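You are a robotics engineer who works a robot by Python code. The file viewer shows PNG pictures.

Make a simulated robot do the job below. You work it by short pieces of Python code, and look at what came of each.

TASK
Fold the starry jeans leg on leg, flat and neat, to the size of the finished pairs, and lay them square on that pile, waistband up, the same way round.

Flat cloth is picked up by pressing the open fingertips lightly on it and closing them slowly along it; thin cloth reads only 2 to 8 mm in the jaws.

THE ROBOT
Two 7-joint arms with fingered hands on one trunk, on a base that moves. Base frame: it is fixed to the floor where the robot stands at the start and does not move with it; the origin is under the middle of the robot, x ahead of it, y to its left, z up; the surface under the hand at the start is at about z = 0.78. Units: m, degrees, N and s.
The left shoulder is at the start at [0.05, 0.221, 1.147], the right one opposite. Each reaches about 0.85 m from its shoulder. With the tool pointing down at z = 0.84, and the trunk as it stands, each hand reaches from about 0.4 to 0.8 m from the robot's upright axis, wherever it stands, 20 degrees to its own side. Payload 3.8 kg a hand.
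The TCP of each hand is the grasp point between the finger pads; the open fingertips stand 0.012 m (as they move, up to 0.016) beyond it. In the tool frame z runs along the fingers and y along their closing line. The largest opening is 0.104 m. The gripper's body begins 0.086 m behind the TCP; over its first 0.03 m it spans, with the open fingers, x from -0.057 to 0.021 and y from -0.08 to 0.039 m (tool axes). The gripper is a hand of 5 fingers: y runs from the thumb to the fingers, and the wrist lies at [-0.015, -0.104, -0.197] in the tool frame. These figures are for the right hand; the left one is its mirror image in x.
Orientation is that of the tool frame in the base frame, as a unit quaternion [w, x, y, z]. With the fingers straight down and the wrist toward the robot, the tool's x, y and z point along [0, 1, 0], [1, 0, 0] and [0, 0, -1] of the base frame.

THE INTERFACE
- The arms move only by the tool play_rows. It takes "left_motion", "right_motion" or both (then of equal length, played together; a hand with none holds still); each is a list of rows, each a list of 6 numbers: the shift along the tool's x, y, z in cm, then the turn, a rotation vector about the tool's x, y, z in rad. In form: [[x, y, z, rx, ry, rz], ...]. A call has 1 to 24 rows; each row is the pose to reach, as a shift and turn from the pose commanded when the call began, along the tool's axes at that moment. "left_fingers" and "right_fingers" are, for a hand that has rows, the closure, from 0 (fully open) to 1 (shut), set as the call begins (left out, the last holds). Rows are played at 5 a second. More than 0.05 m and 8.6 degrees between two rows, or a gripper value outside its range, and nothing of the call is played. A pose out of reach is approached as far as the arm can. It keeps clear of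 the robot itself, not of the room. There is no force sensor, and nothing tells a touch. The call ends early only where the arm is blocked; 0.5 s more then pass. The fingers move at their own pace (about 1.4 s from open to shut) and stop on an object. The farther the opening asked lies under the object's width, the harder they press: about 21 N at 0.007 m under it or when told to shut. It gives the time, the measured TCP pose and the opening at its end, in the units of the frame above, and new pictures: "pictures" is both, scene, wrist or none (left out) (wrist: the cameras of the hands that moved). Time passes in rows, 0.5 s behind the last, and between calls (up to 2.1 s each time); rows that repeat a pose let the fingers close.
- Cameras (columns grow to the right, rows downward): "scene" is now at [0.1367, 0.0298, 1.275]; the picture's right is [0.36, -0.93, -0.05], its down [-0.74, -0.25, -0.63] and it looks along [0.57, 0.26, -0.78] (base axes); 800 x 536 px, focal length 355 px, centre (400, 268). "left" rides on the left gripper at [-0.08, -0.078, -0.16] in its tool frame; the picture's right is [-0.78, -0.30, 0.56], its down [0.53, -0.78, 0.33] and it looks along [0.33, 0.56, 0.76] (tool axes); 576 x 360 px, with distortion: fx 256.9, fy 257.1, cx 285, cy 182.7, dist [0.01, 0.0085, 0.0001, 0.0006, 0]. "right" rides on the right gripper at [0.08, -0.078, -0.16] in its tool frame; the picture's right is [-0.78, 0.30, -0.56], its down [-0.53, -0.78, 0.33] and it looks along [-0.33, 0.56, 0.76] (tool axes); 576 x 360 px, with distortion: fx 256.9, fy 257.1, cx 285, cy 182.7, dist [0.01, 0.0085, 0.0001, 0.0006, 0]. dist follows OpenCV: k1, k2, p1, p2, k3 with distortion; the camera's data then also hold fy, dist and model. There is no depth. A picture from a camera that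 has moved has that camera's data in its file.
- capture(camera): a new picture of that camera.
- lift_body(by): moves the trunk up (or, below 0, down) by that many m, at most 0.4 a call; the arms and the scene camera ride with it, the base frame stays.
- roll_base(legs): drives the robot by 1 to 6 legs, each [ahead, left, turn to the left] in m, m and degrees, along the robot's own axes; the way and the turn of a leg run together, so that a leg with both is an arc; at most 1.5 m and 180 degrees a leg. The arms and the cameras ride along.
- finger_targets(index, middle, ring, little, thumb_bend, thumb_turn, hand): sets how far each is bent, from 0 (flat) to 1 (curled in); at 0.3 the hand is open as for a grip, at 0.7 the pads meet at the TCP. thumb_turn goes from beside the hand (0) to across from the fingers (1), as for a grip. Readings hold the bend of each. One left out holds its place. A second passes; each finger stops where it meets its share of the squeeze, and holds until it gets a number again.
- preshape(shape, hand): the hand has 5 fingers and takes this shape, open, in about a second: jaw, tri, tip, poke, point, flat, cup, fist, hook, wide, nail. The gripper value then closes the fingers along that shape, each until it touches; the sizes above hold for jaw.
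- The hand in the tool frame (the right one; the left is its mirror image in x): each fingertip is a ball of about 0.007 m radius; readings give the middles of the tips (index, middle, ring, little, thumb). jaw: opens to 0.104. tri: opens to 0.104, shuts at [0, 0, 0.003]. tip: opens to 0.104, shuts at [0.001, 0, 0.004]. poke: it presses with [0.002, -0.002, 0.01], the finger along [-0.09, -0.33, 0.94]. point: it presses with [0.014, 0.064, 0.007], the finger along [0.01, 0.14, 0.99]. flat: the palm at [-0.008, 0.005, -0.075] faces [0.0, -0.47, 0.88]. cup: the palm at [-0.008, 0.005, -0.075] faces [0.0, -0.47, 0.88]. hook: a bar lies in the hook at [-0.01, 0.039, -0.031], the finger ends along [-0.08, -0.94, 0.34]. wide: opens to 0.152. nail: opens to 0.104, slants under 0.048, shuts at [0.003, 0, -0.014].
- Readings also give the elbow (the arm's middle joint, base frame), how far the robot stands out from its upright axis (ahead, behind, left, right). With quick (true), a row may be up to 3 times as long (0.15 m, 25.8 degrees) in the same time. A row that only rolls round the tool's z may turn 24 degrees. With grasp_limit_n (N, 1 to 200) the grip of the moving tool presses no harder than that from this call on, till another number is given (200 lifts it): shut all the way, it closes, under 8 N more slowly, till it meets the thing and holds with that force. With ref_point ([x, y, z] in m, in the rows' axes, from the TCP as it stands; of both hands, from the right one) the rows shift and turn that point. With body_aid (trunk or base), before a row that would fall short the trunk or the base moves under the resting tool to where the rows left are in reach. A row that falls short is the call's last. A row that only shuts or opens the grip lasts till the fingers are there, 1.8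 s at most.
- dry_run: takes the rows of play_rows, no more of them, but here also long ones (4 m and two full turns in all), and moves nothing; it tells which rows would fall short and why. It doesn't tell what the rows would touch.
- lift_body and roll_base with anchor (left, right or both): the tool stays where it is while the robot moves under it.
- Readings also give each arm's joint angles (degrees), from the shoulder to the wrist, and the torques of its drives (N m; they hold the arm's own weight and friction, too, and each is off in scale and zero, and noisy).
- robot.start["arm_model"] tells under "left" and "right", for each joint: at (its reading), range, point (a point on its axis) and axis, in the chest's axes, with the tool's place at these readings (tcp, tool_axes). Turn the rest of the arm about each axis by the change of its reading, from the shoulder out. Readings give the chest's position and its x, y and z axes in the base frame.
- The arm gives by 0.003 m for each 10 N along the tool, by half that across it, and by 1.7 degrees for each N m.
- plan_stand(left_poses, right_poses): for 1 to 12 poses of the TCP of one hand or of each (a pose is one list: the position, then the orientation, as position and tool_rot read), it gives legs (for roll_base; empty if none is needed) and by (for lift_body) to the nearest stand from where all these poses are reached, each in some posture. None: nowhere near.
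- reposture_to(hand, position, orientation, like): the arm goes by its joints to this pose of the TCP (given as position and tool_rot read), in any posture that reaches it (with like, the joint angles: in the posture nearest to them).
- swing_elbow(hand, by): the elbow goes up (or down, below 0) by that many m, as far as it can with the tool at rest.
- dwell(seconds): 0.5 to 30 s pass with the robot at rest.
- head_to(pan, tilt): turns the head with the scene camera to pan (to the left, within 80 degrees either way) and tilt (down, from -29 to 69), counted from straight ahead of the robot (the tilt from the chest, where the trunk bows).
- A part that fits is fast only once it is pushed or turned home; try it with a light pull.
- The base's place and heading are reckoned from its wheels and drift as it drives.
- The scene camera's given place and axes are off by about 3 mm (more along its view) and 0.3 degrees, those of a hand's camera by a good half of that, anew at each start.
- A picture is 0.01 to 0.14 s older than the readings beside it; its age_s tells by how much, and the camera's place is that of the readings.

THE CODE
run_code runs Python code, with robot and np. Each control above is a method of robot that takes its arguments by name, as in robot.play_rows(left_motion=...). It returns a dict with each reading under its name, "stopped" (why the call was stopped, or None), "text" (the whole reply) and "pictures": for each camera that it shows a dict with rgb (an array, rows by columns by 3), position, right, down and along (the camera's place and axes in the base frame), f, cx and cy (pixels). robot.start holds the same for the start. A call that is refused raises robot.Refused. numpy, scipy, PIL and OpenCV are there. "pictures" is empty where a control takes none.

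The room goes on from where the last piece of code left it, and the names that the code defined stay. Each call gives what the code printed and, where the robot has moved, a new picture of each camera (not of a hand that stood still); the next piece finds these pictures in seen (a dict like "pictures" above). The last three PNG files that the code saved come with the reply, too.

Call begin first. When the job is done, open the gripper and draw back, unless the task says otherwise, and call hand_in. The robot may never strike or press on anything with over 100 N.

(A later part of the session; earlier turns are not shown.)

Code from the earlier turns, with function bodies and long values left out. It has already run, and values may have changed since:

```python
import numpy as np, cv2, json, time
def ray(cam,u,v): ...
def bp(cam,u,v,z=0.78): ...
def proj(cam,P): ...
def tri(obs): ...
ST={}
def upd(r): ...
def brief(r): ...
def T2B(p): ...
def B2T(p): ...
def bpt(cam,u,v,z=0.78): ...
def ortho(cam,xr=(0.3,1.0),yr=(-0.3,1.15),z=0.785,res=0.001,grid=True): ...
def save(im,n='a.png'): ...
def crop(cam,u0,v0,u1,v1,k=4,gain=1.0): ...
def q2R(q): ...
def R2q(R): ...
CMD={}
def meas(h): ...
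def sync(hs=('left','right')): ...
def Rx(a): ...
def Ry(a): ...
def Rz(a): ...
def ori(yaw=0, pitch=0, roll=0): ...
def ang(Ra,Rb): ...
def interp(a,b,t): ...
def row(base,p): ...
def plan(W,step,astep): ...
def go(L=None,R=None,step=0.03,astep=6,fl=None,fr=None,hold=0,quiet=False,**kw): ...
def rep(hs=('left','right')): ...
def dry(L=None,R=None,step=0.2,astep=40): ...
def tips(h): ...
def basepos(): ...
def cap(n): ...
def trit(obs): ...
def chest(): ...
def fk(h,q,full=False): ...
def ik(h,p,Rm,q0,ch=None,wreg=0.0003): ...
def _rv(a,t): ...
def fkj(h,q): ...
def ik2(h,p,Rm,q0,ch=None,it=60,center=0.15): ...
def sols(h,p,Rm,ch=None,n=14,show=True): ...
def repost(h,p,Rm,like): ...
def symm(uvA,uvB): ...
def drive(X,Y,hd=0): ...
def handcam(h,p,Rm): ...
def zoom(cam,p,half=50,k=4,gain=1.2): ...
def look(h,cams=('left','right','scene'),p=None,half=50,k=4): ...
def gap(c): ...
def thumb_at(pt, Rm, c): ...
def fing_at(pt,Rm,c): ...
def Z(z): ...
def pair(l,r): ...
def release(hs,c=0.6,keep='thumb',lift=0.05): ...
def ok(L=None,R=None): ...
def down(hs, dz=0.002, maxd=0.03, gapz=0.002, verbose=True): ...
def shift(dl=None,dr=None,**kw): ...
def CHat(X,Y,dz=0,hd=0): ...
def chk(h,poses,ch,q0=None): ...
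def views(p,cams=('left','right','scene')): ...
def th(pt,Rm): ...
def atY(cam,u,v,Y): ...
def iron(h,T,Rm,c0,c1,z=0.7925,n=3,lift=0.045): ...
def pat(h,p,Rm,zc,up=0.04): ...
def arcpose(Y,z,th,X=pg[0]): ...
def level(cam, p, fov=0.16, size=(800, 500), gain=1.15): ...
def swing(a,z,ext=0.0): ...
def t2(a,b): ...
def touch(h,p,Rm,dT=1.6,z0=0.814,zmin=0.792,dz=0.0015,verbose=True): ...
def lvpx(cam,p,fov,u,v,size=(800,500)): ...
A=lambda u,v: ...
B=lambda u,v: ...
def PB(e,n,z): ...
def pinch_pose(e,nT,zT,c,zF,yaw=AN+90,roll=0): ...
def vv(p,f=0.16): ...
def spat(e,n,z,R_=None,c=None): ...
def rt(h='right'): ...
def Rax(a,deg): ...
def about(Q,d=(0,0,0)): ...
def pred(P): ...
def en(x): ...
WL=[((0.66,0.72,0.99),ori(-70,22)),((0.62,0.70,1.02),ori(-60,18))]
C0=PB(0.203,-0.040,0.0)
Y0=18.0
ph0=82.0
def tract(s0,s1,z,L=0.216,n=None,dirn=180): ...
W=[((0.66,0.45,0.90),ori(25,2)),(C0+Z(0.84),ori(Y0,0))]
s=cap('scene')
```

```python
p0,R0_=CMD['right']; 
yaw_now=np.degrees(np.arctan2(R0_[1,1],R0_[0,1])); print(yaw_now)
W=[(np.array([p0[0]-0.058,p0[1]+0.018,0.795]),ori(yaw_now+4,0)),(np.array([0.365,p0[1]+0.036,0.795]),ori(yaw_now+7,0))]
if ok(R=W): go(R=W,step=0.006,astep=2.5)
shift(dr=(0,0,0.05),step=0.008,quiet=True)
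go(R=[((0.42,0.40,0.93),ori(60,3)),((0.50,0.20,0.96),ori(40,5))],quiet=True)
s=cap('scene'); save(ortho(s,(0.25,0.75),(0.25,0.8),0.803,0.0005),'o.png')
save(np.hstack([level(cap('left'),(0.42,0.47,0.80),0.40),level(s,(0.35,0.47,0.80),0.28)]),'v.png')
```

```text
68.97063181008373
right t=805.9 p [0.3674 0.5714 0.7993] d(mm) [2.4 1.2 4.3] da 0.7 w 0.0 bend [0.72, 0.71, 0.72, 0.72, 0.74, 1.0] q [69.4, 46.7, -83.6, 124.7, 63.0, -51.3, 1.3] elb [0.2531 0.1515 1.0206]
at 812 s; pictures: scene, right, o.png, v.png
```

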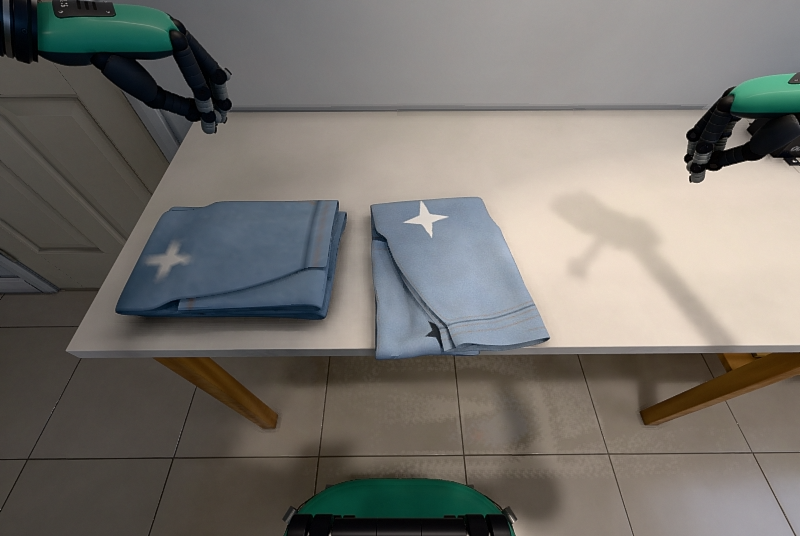

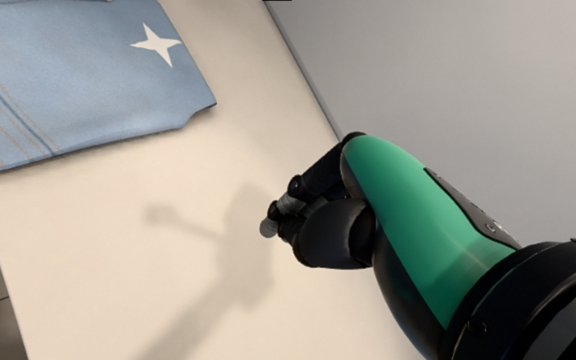

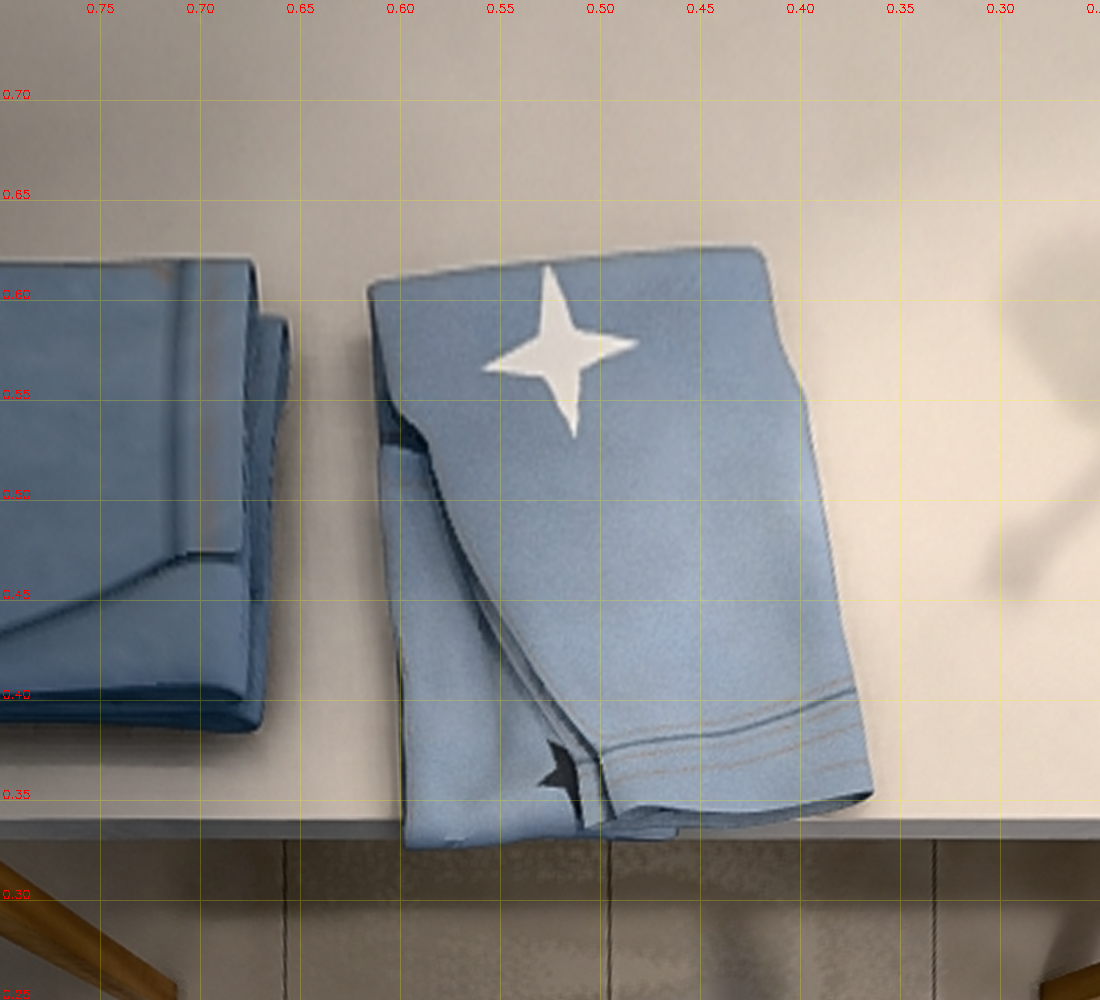

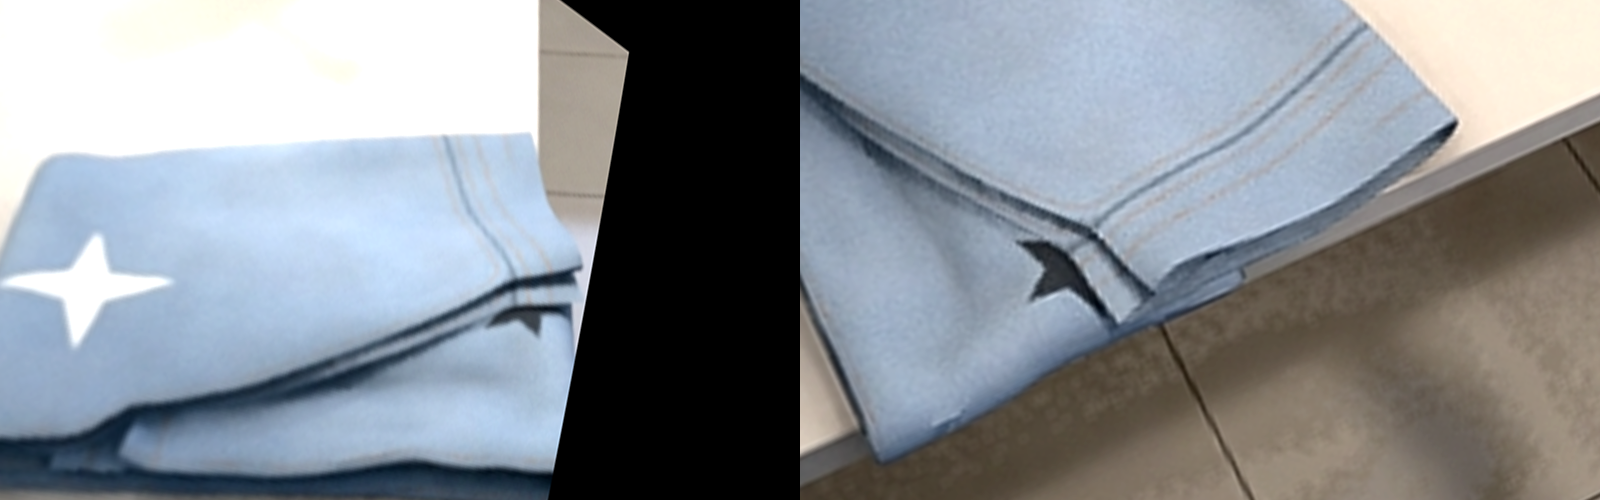

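```python
drive(-0.19,0.52,0); rep(['left','right'])
Rm=ori(5,44)
W=[((0.28,0.33,0.93),ori(15,25)),((0.27,0.43,0.86),Rm)]
chk('right',W+[((0.385,0.43,0.81),Rm)],chest())
if ok(R=W+[((0.385,0.43,0.81),Rm)]): go(R=W,fr=0.45,grasp_limit_n=200)
s=cap('scene'); rr=cap('right'); ll=cap('left')
save(ortho(s,(0.25,0.75),(0.25,0.8),0.781,0.0005),'o.png')
save(np.vstack([np.hstack([level(ll,(0.37,0.48,0.80),0.30),level(s,(0.35,0.48,0.80),0.30)]),np.hstack([level(rr,(0.35,0.48,0.80),0.30),np.zeros((500,800,3),np.uint8)])]),'v.png')
```

```text
None (array([-0.1894,  0.521 ]), np.float64(-0.29999999999999893))
left t=814.0 p [0.3199 0.721  1.0189] d(mm) [0. 0. 0.] da 0.0 w 0.0001 bend [0.74, 0.67, 0.71, 0.45, 0.73, 1.0] q [42.3, 42.2, -2.6, 109.9, 85.7, -86.4, -26.6] elb [0.017  0.9354 0.9582]
right t=814.0 p [0.3058 0.1539 0.9597] d(mm) [0. 0. 0.] da 0.0 w 0.0 bend [0.72, 0.71, 0.71, 0.71, 0.74, 1.0] q [72.8, 89.5, -59.6, 105.3, 110.1, -55.6, -29.9] elb [-0.1038  0.0054  1.1261]
   right [0.28 0.33 0.93] [ 50.  85. -54. 141.  22. -47.  68.] err 0.032 margin 3 [-0.09  0.01  1.1 ]
   right [0.27 0.43 0.86] [  9.  42. -46. 135. -45. -58.  71.] err 0.000 margin 9 [-0.12  0.12  0.89]
   right [0.385 0.43  0.81 ] [ 17.  27. -38. 110. -41. -41.  67.] err 0.000 margin 34 [-0.08  0.18  0.86]
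right hand would fall short: row 2 (row 2: joint 4 at its end (1 is at the shoulder); short by 0.111 m and 19.0 degrees; another posture of the arm reaches the last pose; with body_aid the robot looks for a place from which the rows are in reach)
at 814 s; pictures: scene, right, left, o.png, v.png
```

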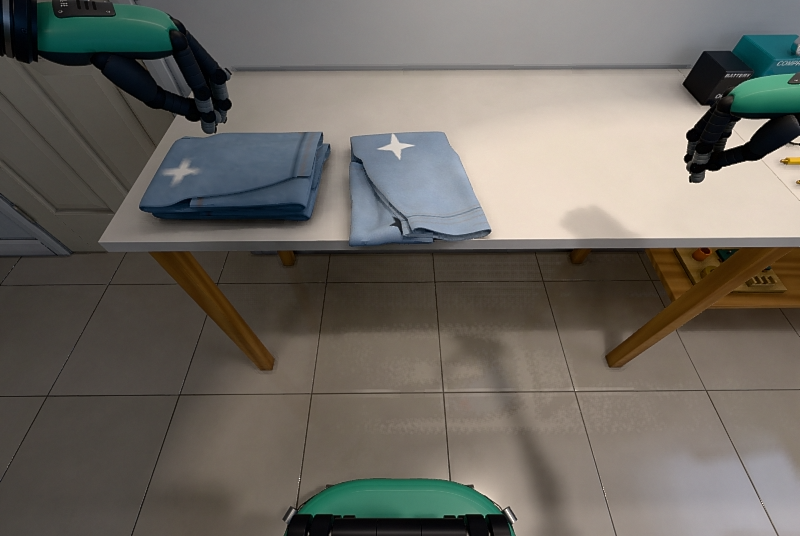

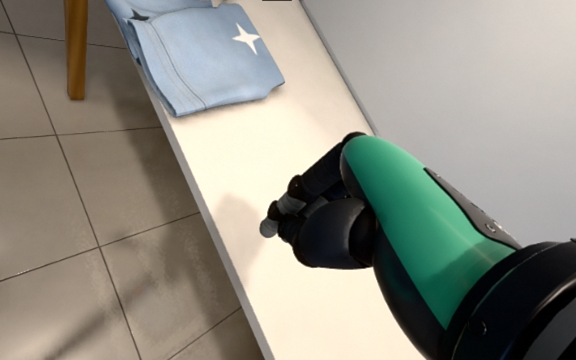

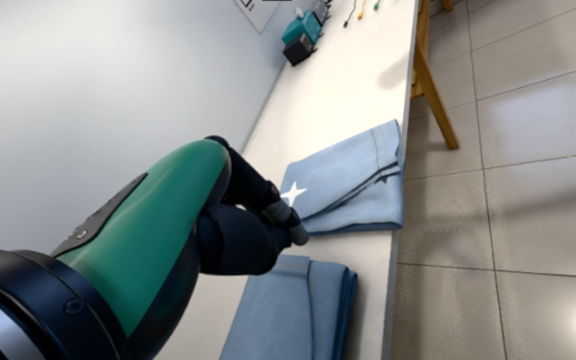

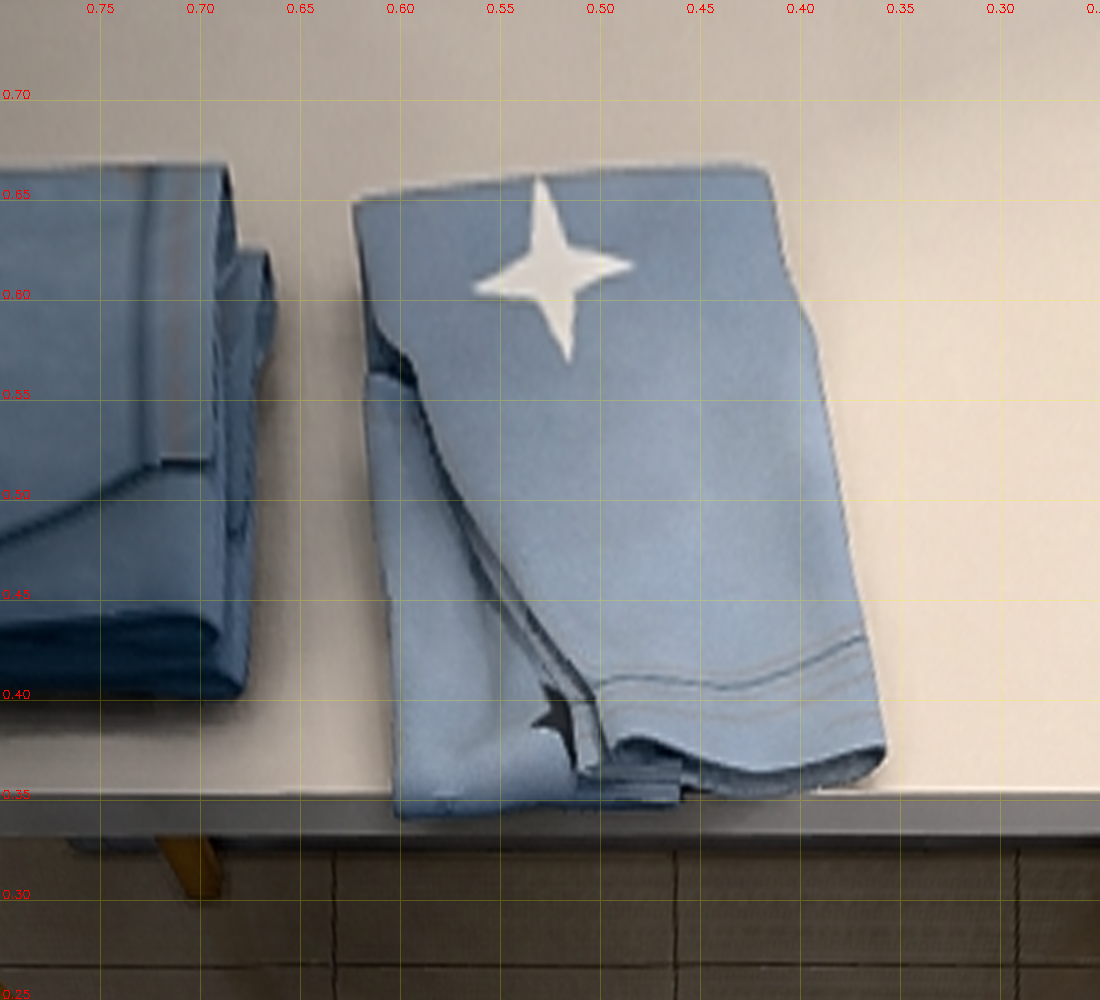

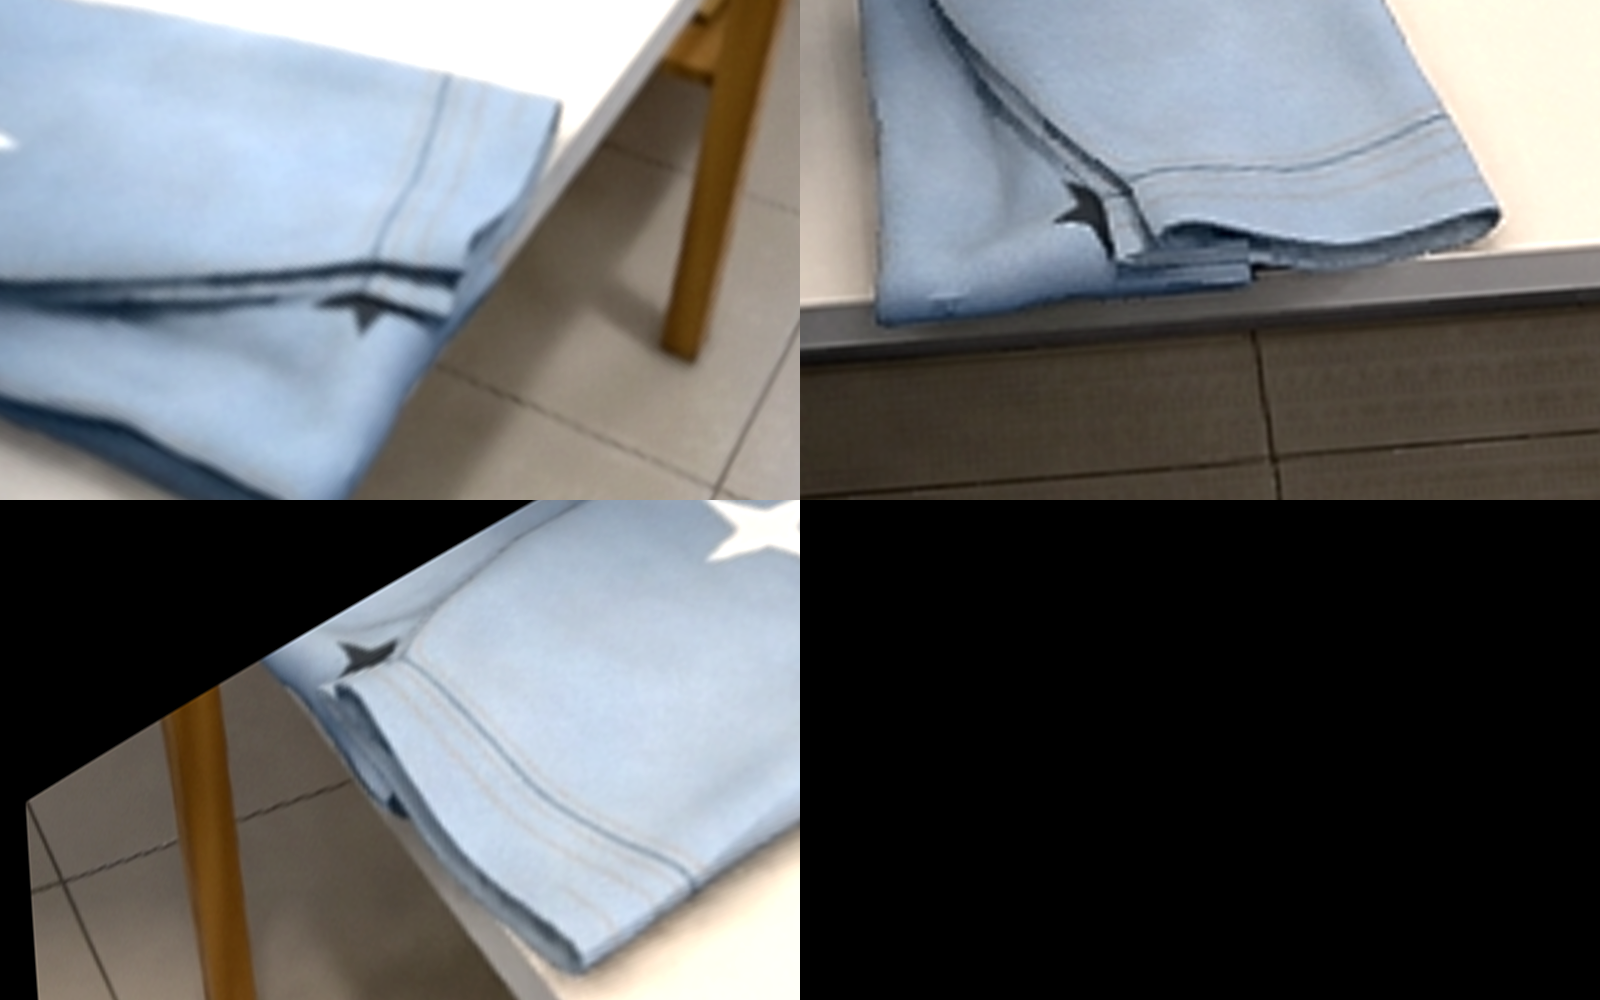

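```python
RL=ori(-80,0); RR=ori(90,0)
pl=np.array([0.385,0.580]); pr=np.array([0.388,0.390])
WL=[((0.37,0.63,0.92),ori(-72,6)),((pl[0],pl[1],0.84),RL)]
WR=[((0.36,0.30,0.92),ori(70,3)),((pr[0],pr[1],0.84),RR)]
if ok(L=WL+[((pl[0],pl[1],0.795),RL)],R=WR+[((pr[0]-0.012,pr[1]+0.032,0.79),RR)]):
    go(L=WL,R=WR,fl=1.0,fr=1.0,grasp_limit_n=200,quiet=True)
    go(L=((pl[0],pl[1],0.809),RL),R=((pr[0],pr[1],0.805),RR),step=0.008,quiet=True)
    go(L=((pl[0],pl[1],0.798),RL),R=((pr[0],pr[1],0.7925),RR),step=0.002,hold=1)
    shift(dr=(-0.012,0.032,0),step=0.004)
save(np.vstack([np.hstack([level(cap('left'),(0.39,0.48,0.80),0.30),level(cap('scene'),(0.37,0.48,0.80),0.30)]),np.hstack([level(cap('right'),(0.37,0.48,0.80),0.30),np.zeros((500,800,3),np.uint8)])]),'v.png')
```

```text
left t=820.6 p [0.3859 0.5794 0.8027] d(mm) [ 0.9 -0.6  4.7] da 0.3 w 0.0001 bend [0.73, 0.69, 0.72, 0.45, 0.72, 1.0] q [54.7, 19.6, -36.7, 74.5, 68.0, -79.8, -51.0] elb [0.0882 0.8229 0.9452]
right t=820.6 p [0.3895 0.3911 0.7964] d(mm) [1.5 1.1 3.9] da 0.4 w 0.0 bend [0.72, 0.71, 0.72, 0.72, 0.73, 1.0] q [73.3, 34.3, -68.4, 66.3, 102.5, -70.7, -69.0] elb [0.1047 0.1534 1.0249]
right t=822.7 p [0.3773 0.4221 0.7966] d(mm) [1.3 0.1 4.1] da 0.3 w 0.0 bend [0.72, 0.71, 0.72, 0.72, 0.72, 1.0] q [72.7, 33.3, -69.0, 70.6, 100.1, -68.5, -63.8] elb [0.1055 0.1567 1.0157]
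at 823 s; pictures: scene, right, left, v.png
```

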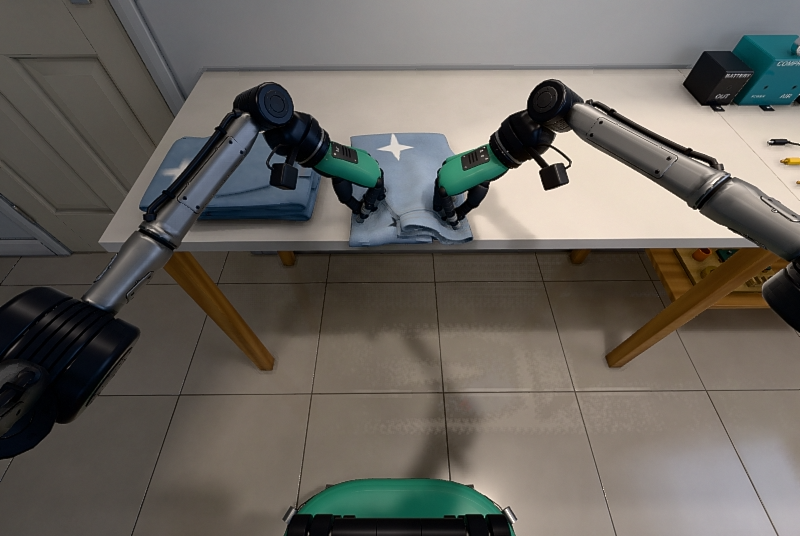

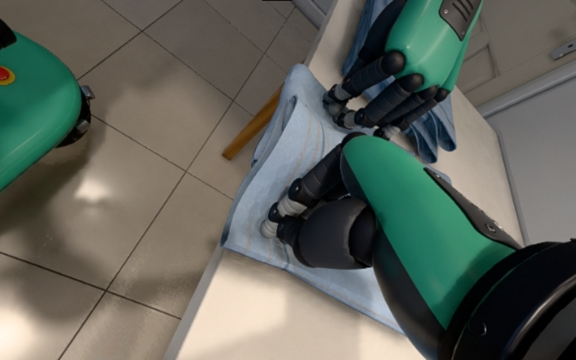

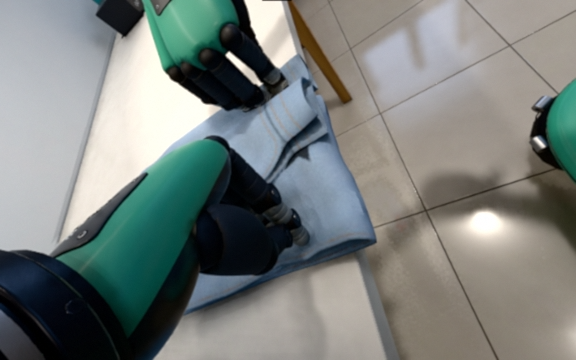

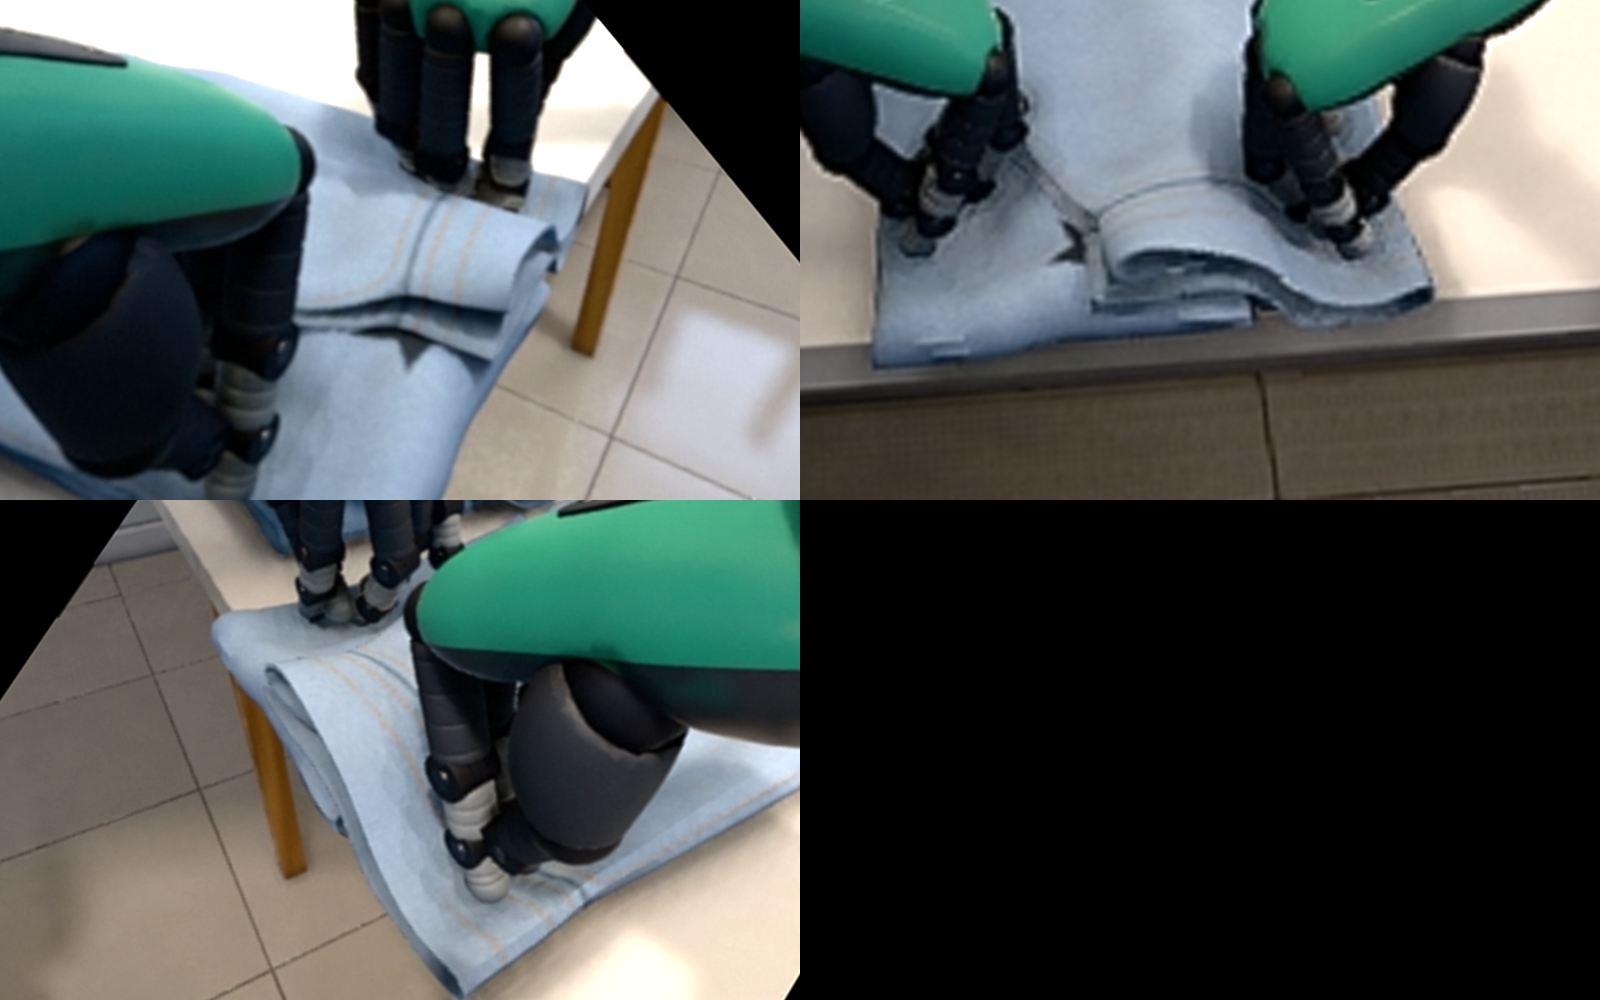

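```python
p,_=CMD['right']; RR2=ori(90,24)
tipc=p+RR@np.array([0,0.002,0.004]); p2=tipc-RR2@np.array([0,-0.002,0.004])
RL2=ori(-85,24)
WL=[((0.385,0.580,0.86),RL),((0.366,0.50,0.865),RL2),((0.366,0.478,0.845),RL2)]
WS=[((0.366,0.484,0.828),RL2),((0.366,0.497,0.816),RL2),((0.366,0.508,0.810),RL2)]
if ok(R=(p2+Z(0.001),RR2)):
    go(R=(p2+Z(0.001),RR2),astep=4); print(tips('right'))
    if ok(L=WL+WS):
        go(L=WL,step=0.012,astep=5,quiet=True); go(L=WS,step=0.004,hold=1)
save(np.vstack([np.hstack([level(cap('left'),(0.37,0.48,0.80),0.25),level(cap('scene'),(0.37,0.48,0.80),0.30)]),np.hstack([level(cap('right'),(0.37,0.48,0.80),0.25),np.zeros((500,800,3),np.uint8)])]),'v.png')
```

```text
right t=826.6 p [0.376  0.424  0.7963] d(mm) [ 0.  -0.2  2.3] da 0.4 w 0.0 bend [0.72, 0.71, 0.72, 0.72, 0.72, 1.0] q [61.9, 34.2, -57.2, 63.2, 119.9, -68.5, -84.4] elb [0.0801 0.1576 0.9837]
[[0.3693 0.4229 0.7932]
 [0.3873 0.4275 0.7934]
 [0.4034 0.4242 0.797 ]
 [0.4195 0.4203 0.8084]
 [0.3769 0.4308 0.8015]]
left t=833.5 p [0.3673 0.5074 0.8111] d(mm) [ 1.3 -0.6  1.1] da 0.5 w 0.0001 bend [0.73, 0.67, 0.72, 0.45, 0.73, 1.0] q [45.0, 14.1, -27.7, 74.9, 81.3, -72.3, -65.0] elb [0.0621 0.7989 0.9101]
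at 834 s; pictures: scene, right, left, v.png
```

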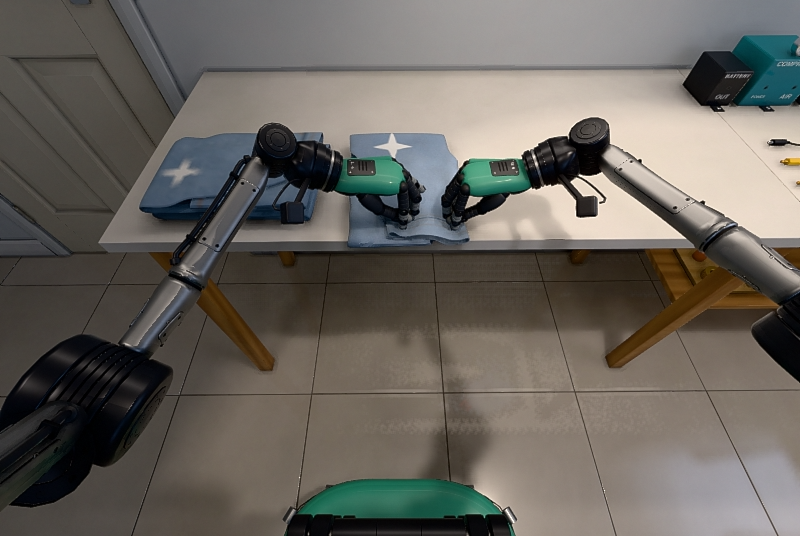

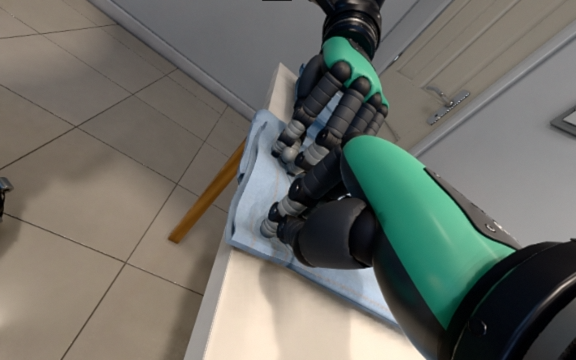

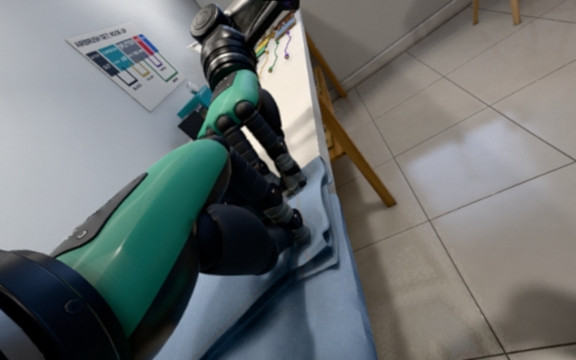

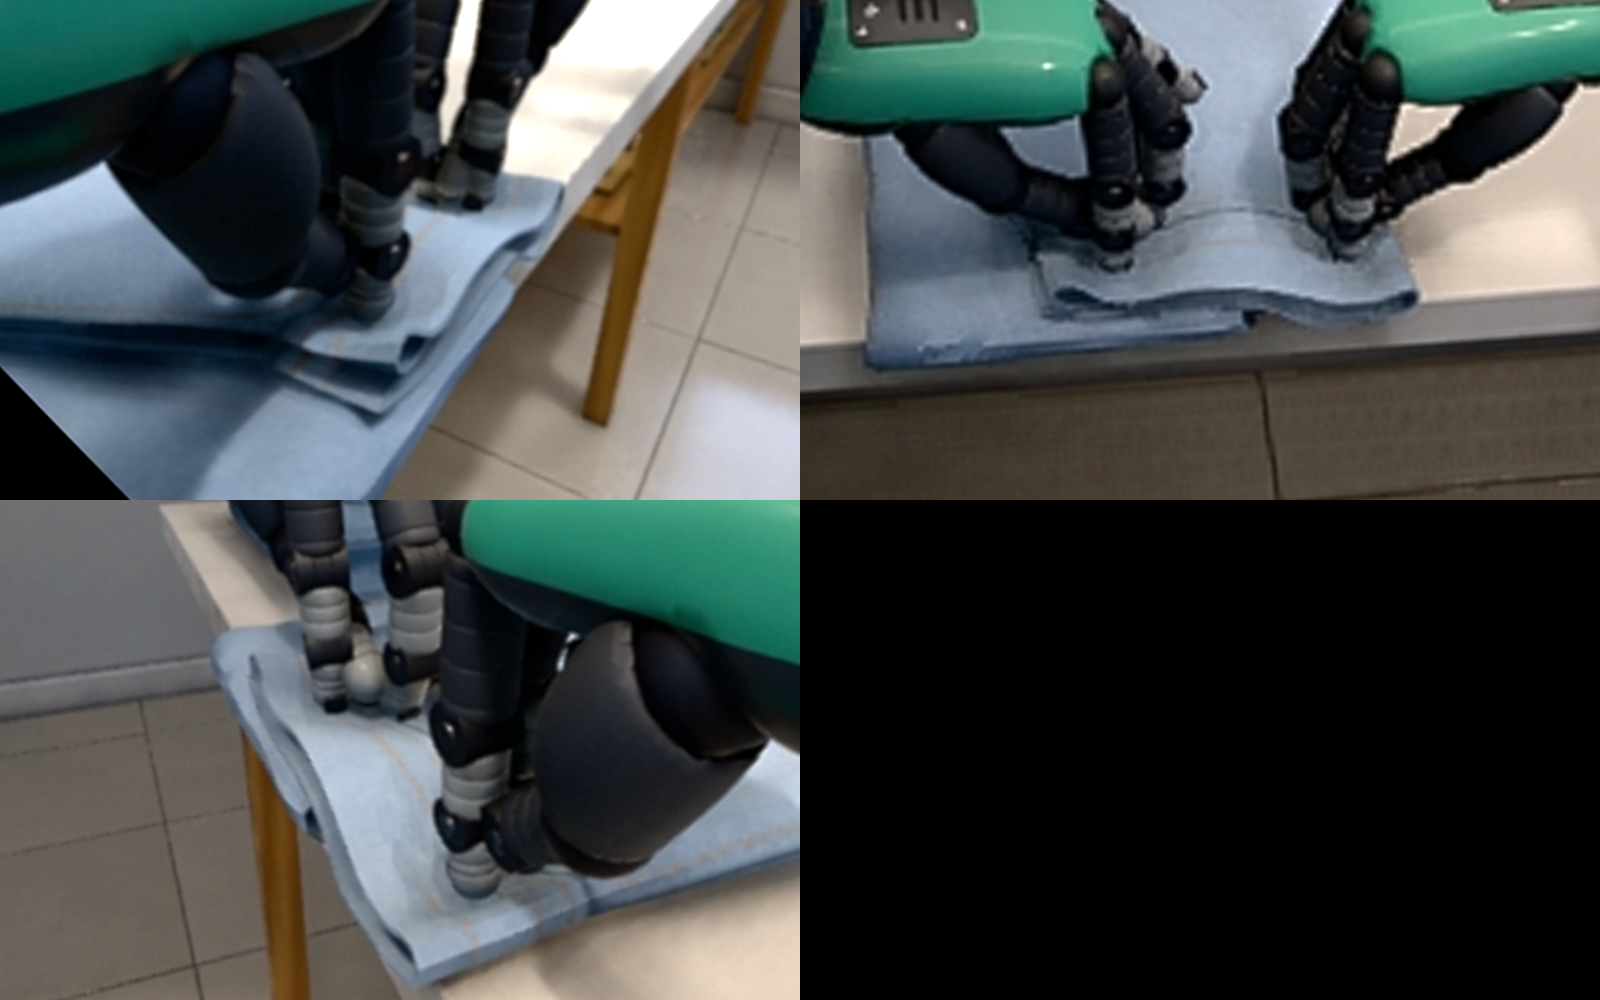

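```python
shift(dl=(0,0.006,0),step=0.003,quiet=True)
shift(dl=(0,0.0,0.05),step=0.008,quiet=True)
shift(dr=(0,0,0.05),step=0.008,quiet=True)
WL=[((0.35,0.62,0.94),ori(-80,15)),((0.33,0.72,1.0),ori(-65,15))]
WR=[((0.36,0.32,0.92),ori(80,12)),((0.34,0.22,0.96),ori(55,8))]
if ok(L=WL,R=WR): go(L=WL,R=WR,quiet=True)
s=cap('scene'); rr=cap('right'); ll=cap('left')
save(ortho(s,(0.25,0.75),(0.25,0.8),0.803,0.0005),'o.png')
save(np.vstack([np.hstack([level(ll,(0.44,0.50,0.80),0.40),level(s,(0.35,0.49,0.80),0.30)]),np.hstack([level(rr,(0.44,0.48,0.80),0.40),np.zeros((500,800,3),np.uint8)])]),'v.png')
```

```text
at 843 s; pictures: scene, right, left, o.png, v.png
```

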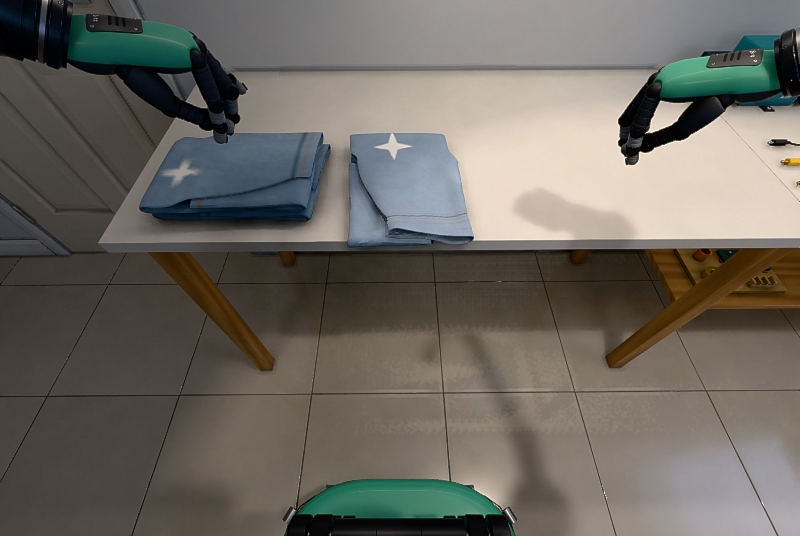

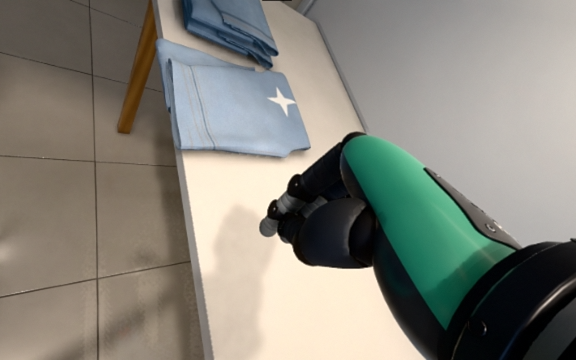

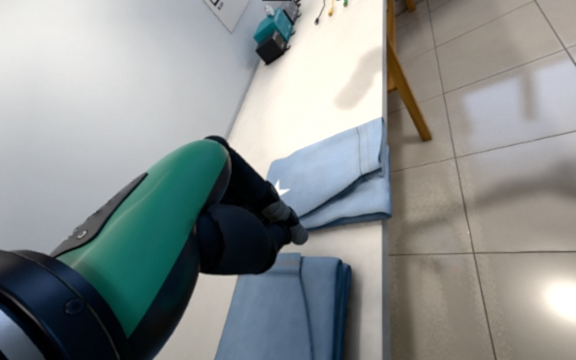

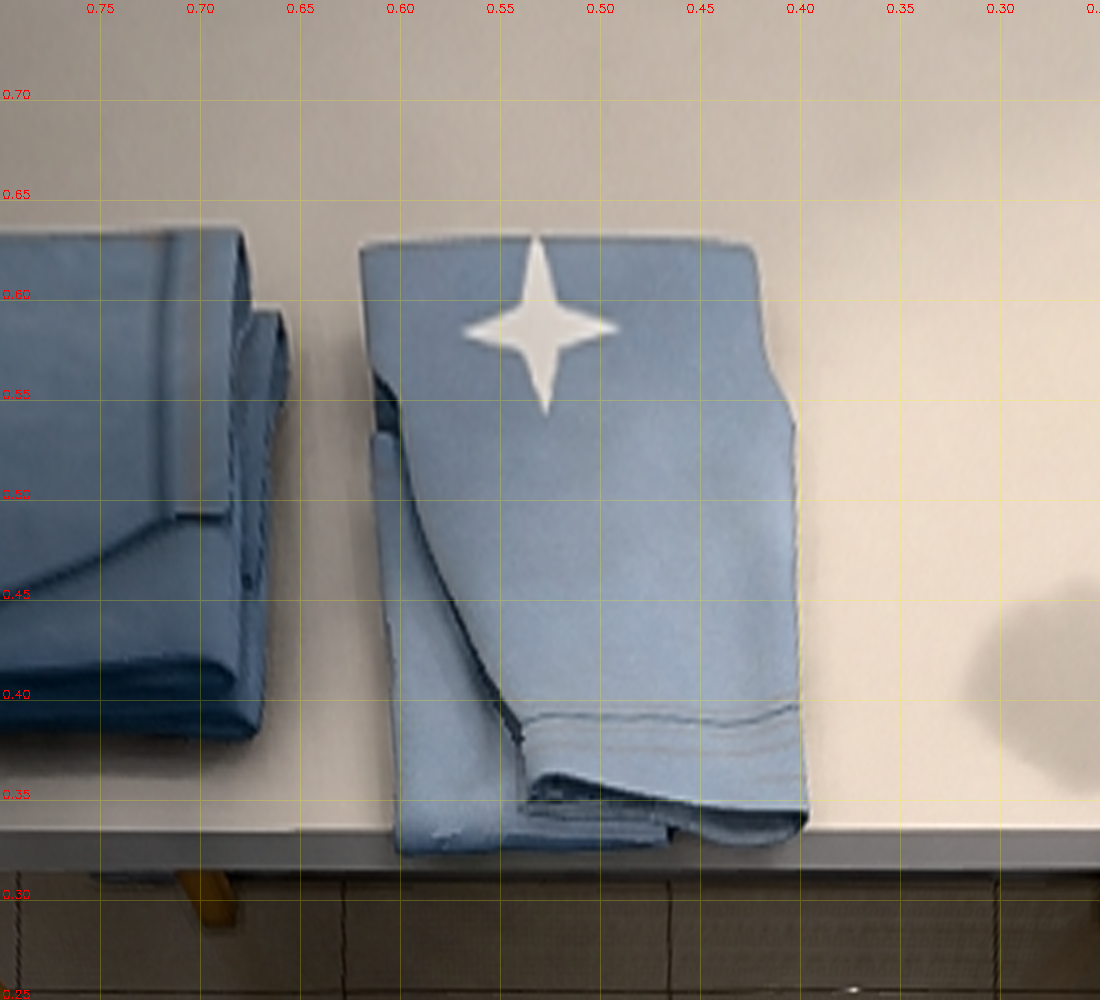

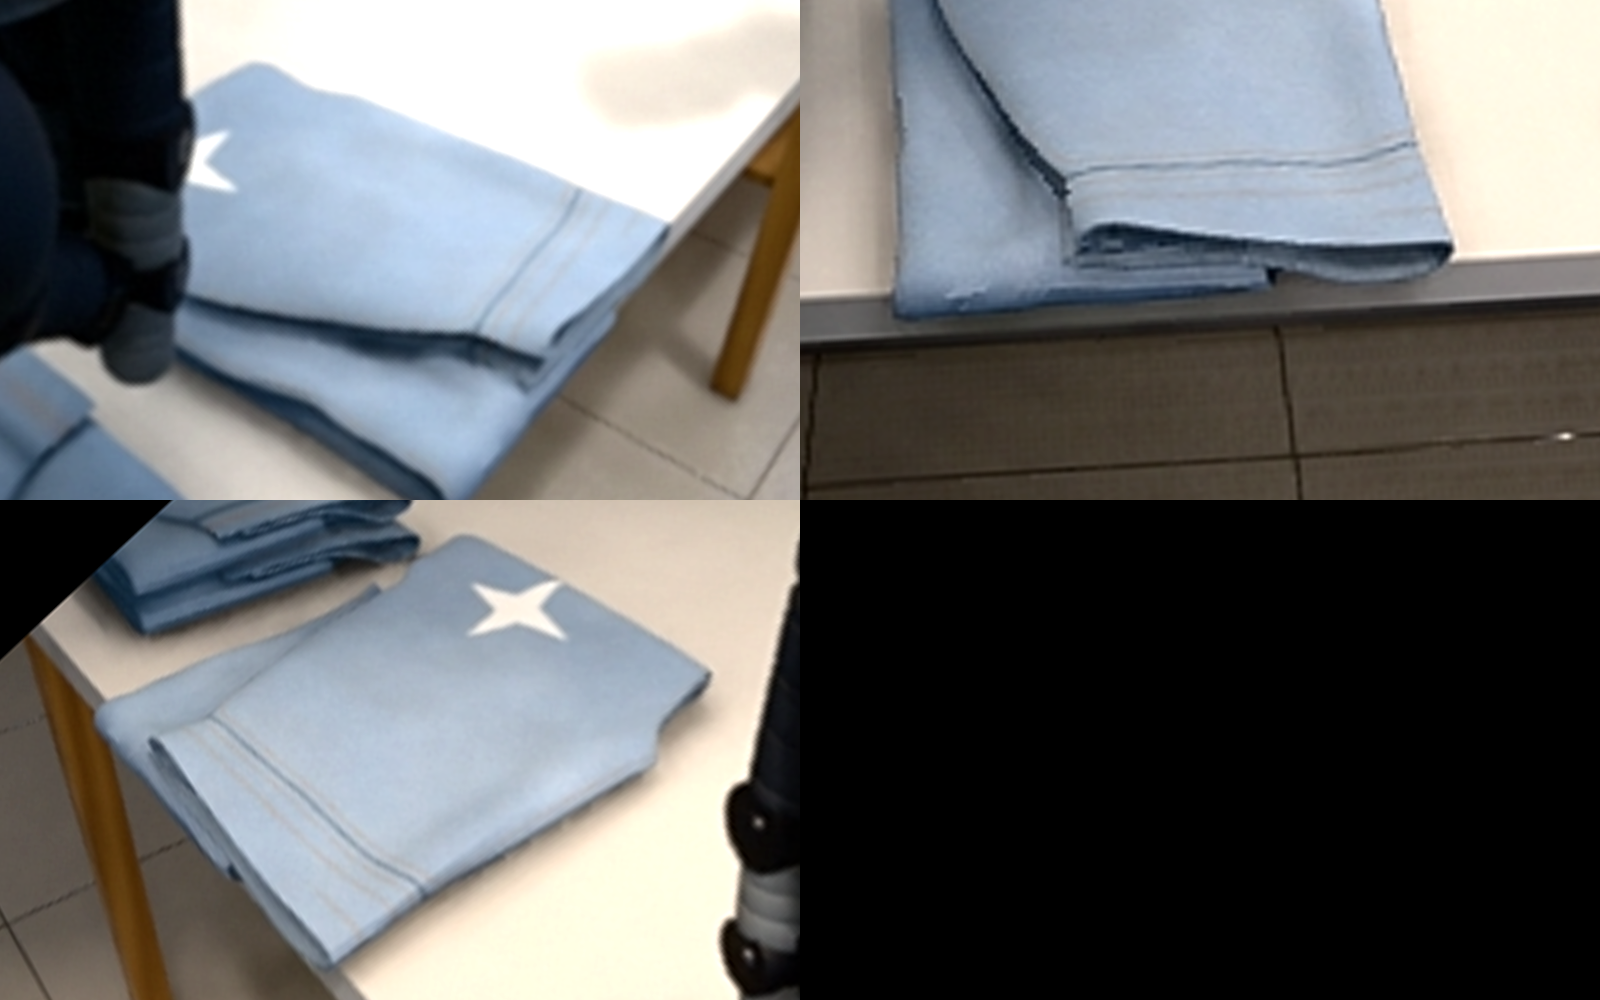

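```python
RL=ori(-85,5); RR=ori(88,5)
pl=np.array([0.388,0.583]); pr=np.array([0.392,0.425])
WL=[((0.37,0.63,0.92),ori(-75,8)),((pl[0],pl[1],0.84),RL)]
WR=[((0.36,0.32,0.92),ori(75,5)),((pr[0],pr[1],0.84),RR)]
if ok(L=WL+[((pl[0]-0.02,pl[1],0.795),RL)],R=WR+[((pr[0]-0.02,pr[1],0.79),RR)]):
    go(L=WL,R=WR,quiet=True)
    go(L=((pl[0],pl[1],0.809),RL),R=((pr[0],pr[1],0.805),RR),step=0.008,quiet=True)
    go(L=((pl[0],pl[1],0.7965),RL),R=((pr[0],pr[1],0.7925),RR),step=0.002,hold=1)
    shift(dr=(-0.017,0.0,0),dl=(-0.019,0,0),step=0.003)
    shift(dr=(0,0,0.05),dl=(0,0,0.05),step=0.008,quiet=True)
WL=[((0.35,0.62,0.94),ori(-85,5)),((0.33,0.68,0.98),ori(-90,0))]
WR=[((0.36,0.32,0.92),ori(80,12)),((0.34,0.22,0.96),ori(55,8))]
if ok(L=WL,R=WR): go(L=WL,R=WR,quiet=True)
drive(-0.11,0.54,0)
s=cap('scene'); rr=cap('right'); ll=cap('left')
save(ortho(s,(0.25,0.75),(0.25,0.8),0.781,0.0005),'o.png')
save(np.vstack([np.hstack([level(ll,(0.36,0.50,0.79),0.25),level(s,(0.35,0.50,0.79),0.25)]),np.hstack([level(rr,(0.36,0.48,0.79),0.25),np.zeros((500,800,3),np.uint8)])]),'v.png')
RS=ori(-180,-38,0)
chk('left',[((0.36,0.62,0.96),ori(-120,-15)),((0.31,0.54,0.90),ori(-160,-30)),((0.32,0.51,0.80),RS),((0.39,0.51,0.81),RS),((0.50,0.51,1.0),ori(-180,-20)),((0.56,0.51,1.08),ori(-180,-15))],chest())
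```

```text
left t=849.2 p [0.389  0.5824 0.8005] d(mm) [ 1.  -0.6  4. ] da 0.5 w 0.0001 bend [0.72, 0.71, 0.72, 0.5, 0.76, 1.0] q [54.1, 19.1, -33.7, 70.7, 73.3, -80.4, -60.4] elb [0.0883 0.8197 0.9426]
right t=849.2 p [0.3922 0.4261 0.7957] d(mm) [0.2 1.1 3.2] da 0.2 w 0.0 bend [0.71, 0.71, 0.72, 0.72, 0.72, 1.0] q [70.3, 31.1, -64.4, 65.5, 102.0, -68.3, -67.4] elb [0.1013 0.1669 1.0082]
left t=851.0 p [0.3717 0.5827 0.8005] d(mm) [ 2.7 -0.3  4. ] da 0.7 w 0.0001 bend [0.72, 0.71, 0.72, 0.52, 0.76, 1.0] q [50.8, 21.2, -33.3, 77.1, 73.1, -80.3, -57.8] elb [0.0752 0.8303 0.9342]
right t=851.0 p [0.3766 0.4252 0.7953] d(mm) [1.6 0.2 2.8] da 0.2 w 0.0 bend [0.71, 0.71, 0.72, 0.72, 0.72, 1.0] q [68.6, 34.4, -64.2, 71.8, 101.2, -66.9, -64.7] elb [0.095  0.1545 1.0043]
None (array([-0.111,  0.54 ]), np.float64(-0.5))
   left [0.36 0.62 0.96] [ 91.  36. -71.  95. 104. -94. -60.] err 0.000 margin 21 [0.2  0.91 1.1 ]
   left [0.31 0.54 0.9 ] [ 96.  23. -87. 104.  94. -91. -78.] err 0.000 margin 24 [0.23 0.84 1.11]
   left [0.32 0.51 0.8 ] [ 86.  18. -94. 102.  75. -84. -94.] err 0.000 margin 31 [0.23 0.82 1.06]
   left [0.39 0.51 0.81] [  86.   14.  -90.   87.   77.  -86. -106.] err 0.000 margin 29 [0.23 0.8  1.06]
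   left [0.5  0.51 1.  ] [ 104.  -14.  -67.   21.   80. -112. -143.] err 0.028 margin 3 [0.22 0.66 1.16]
   left [0.56 0.51 1.08] [ 111.  -10.  -65.   22.   82. -112. -144.] err 0.124 margin 3 [0.22 0.68 1.19]
at 857 s; pictures: scene, right, left, o.png, v.png
```

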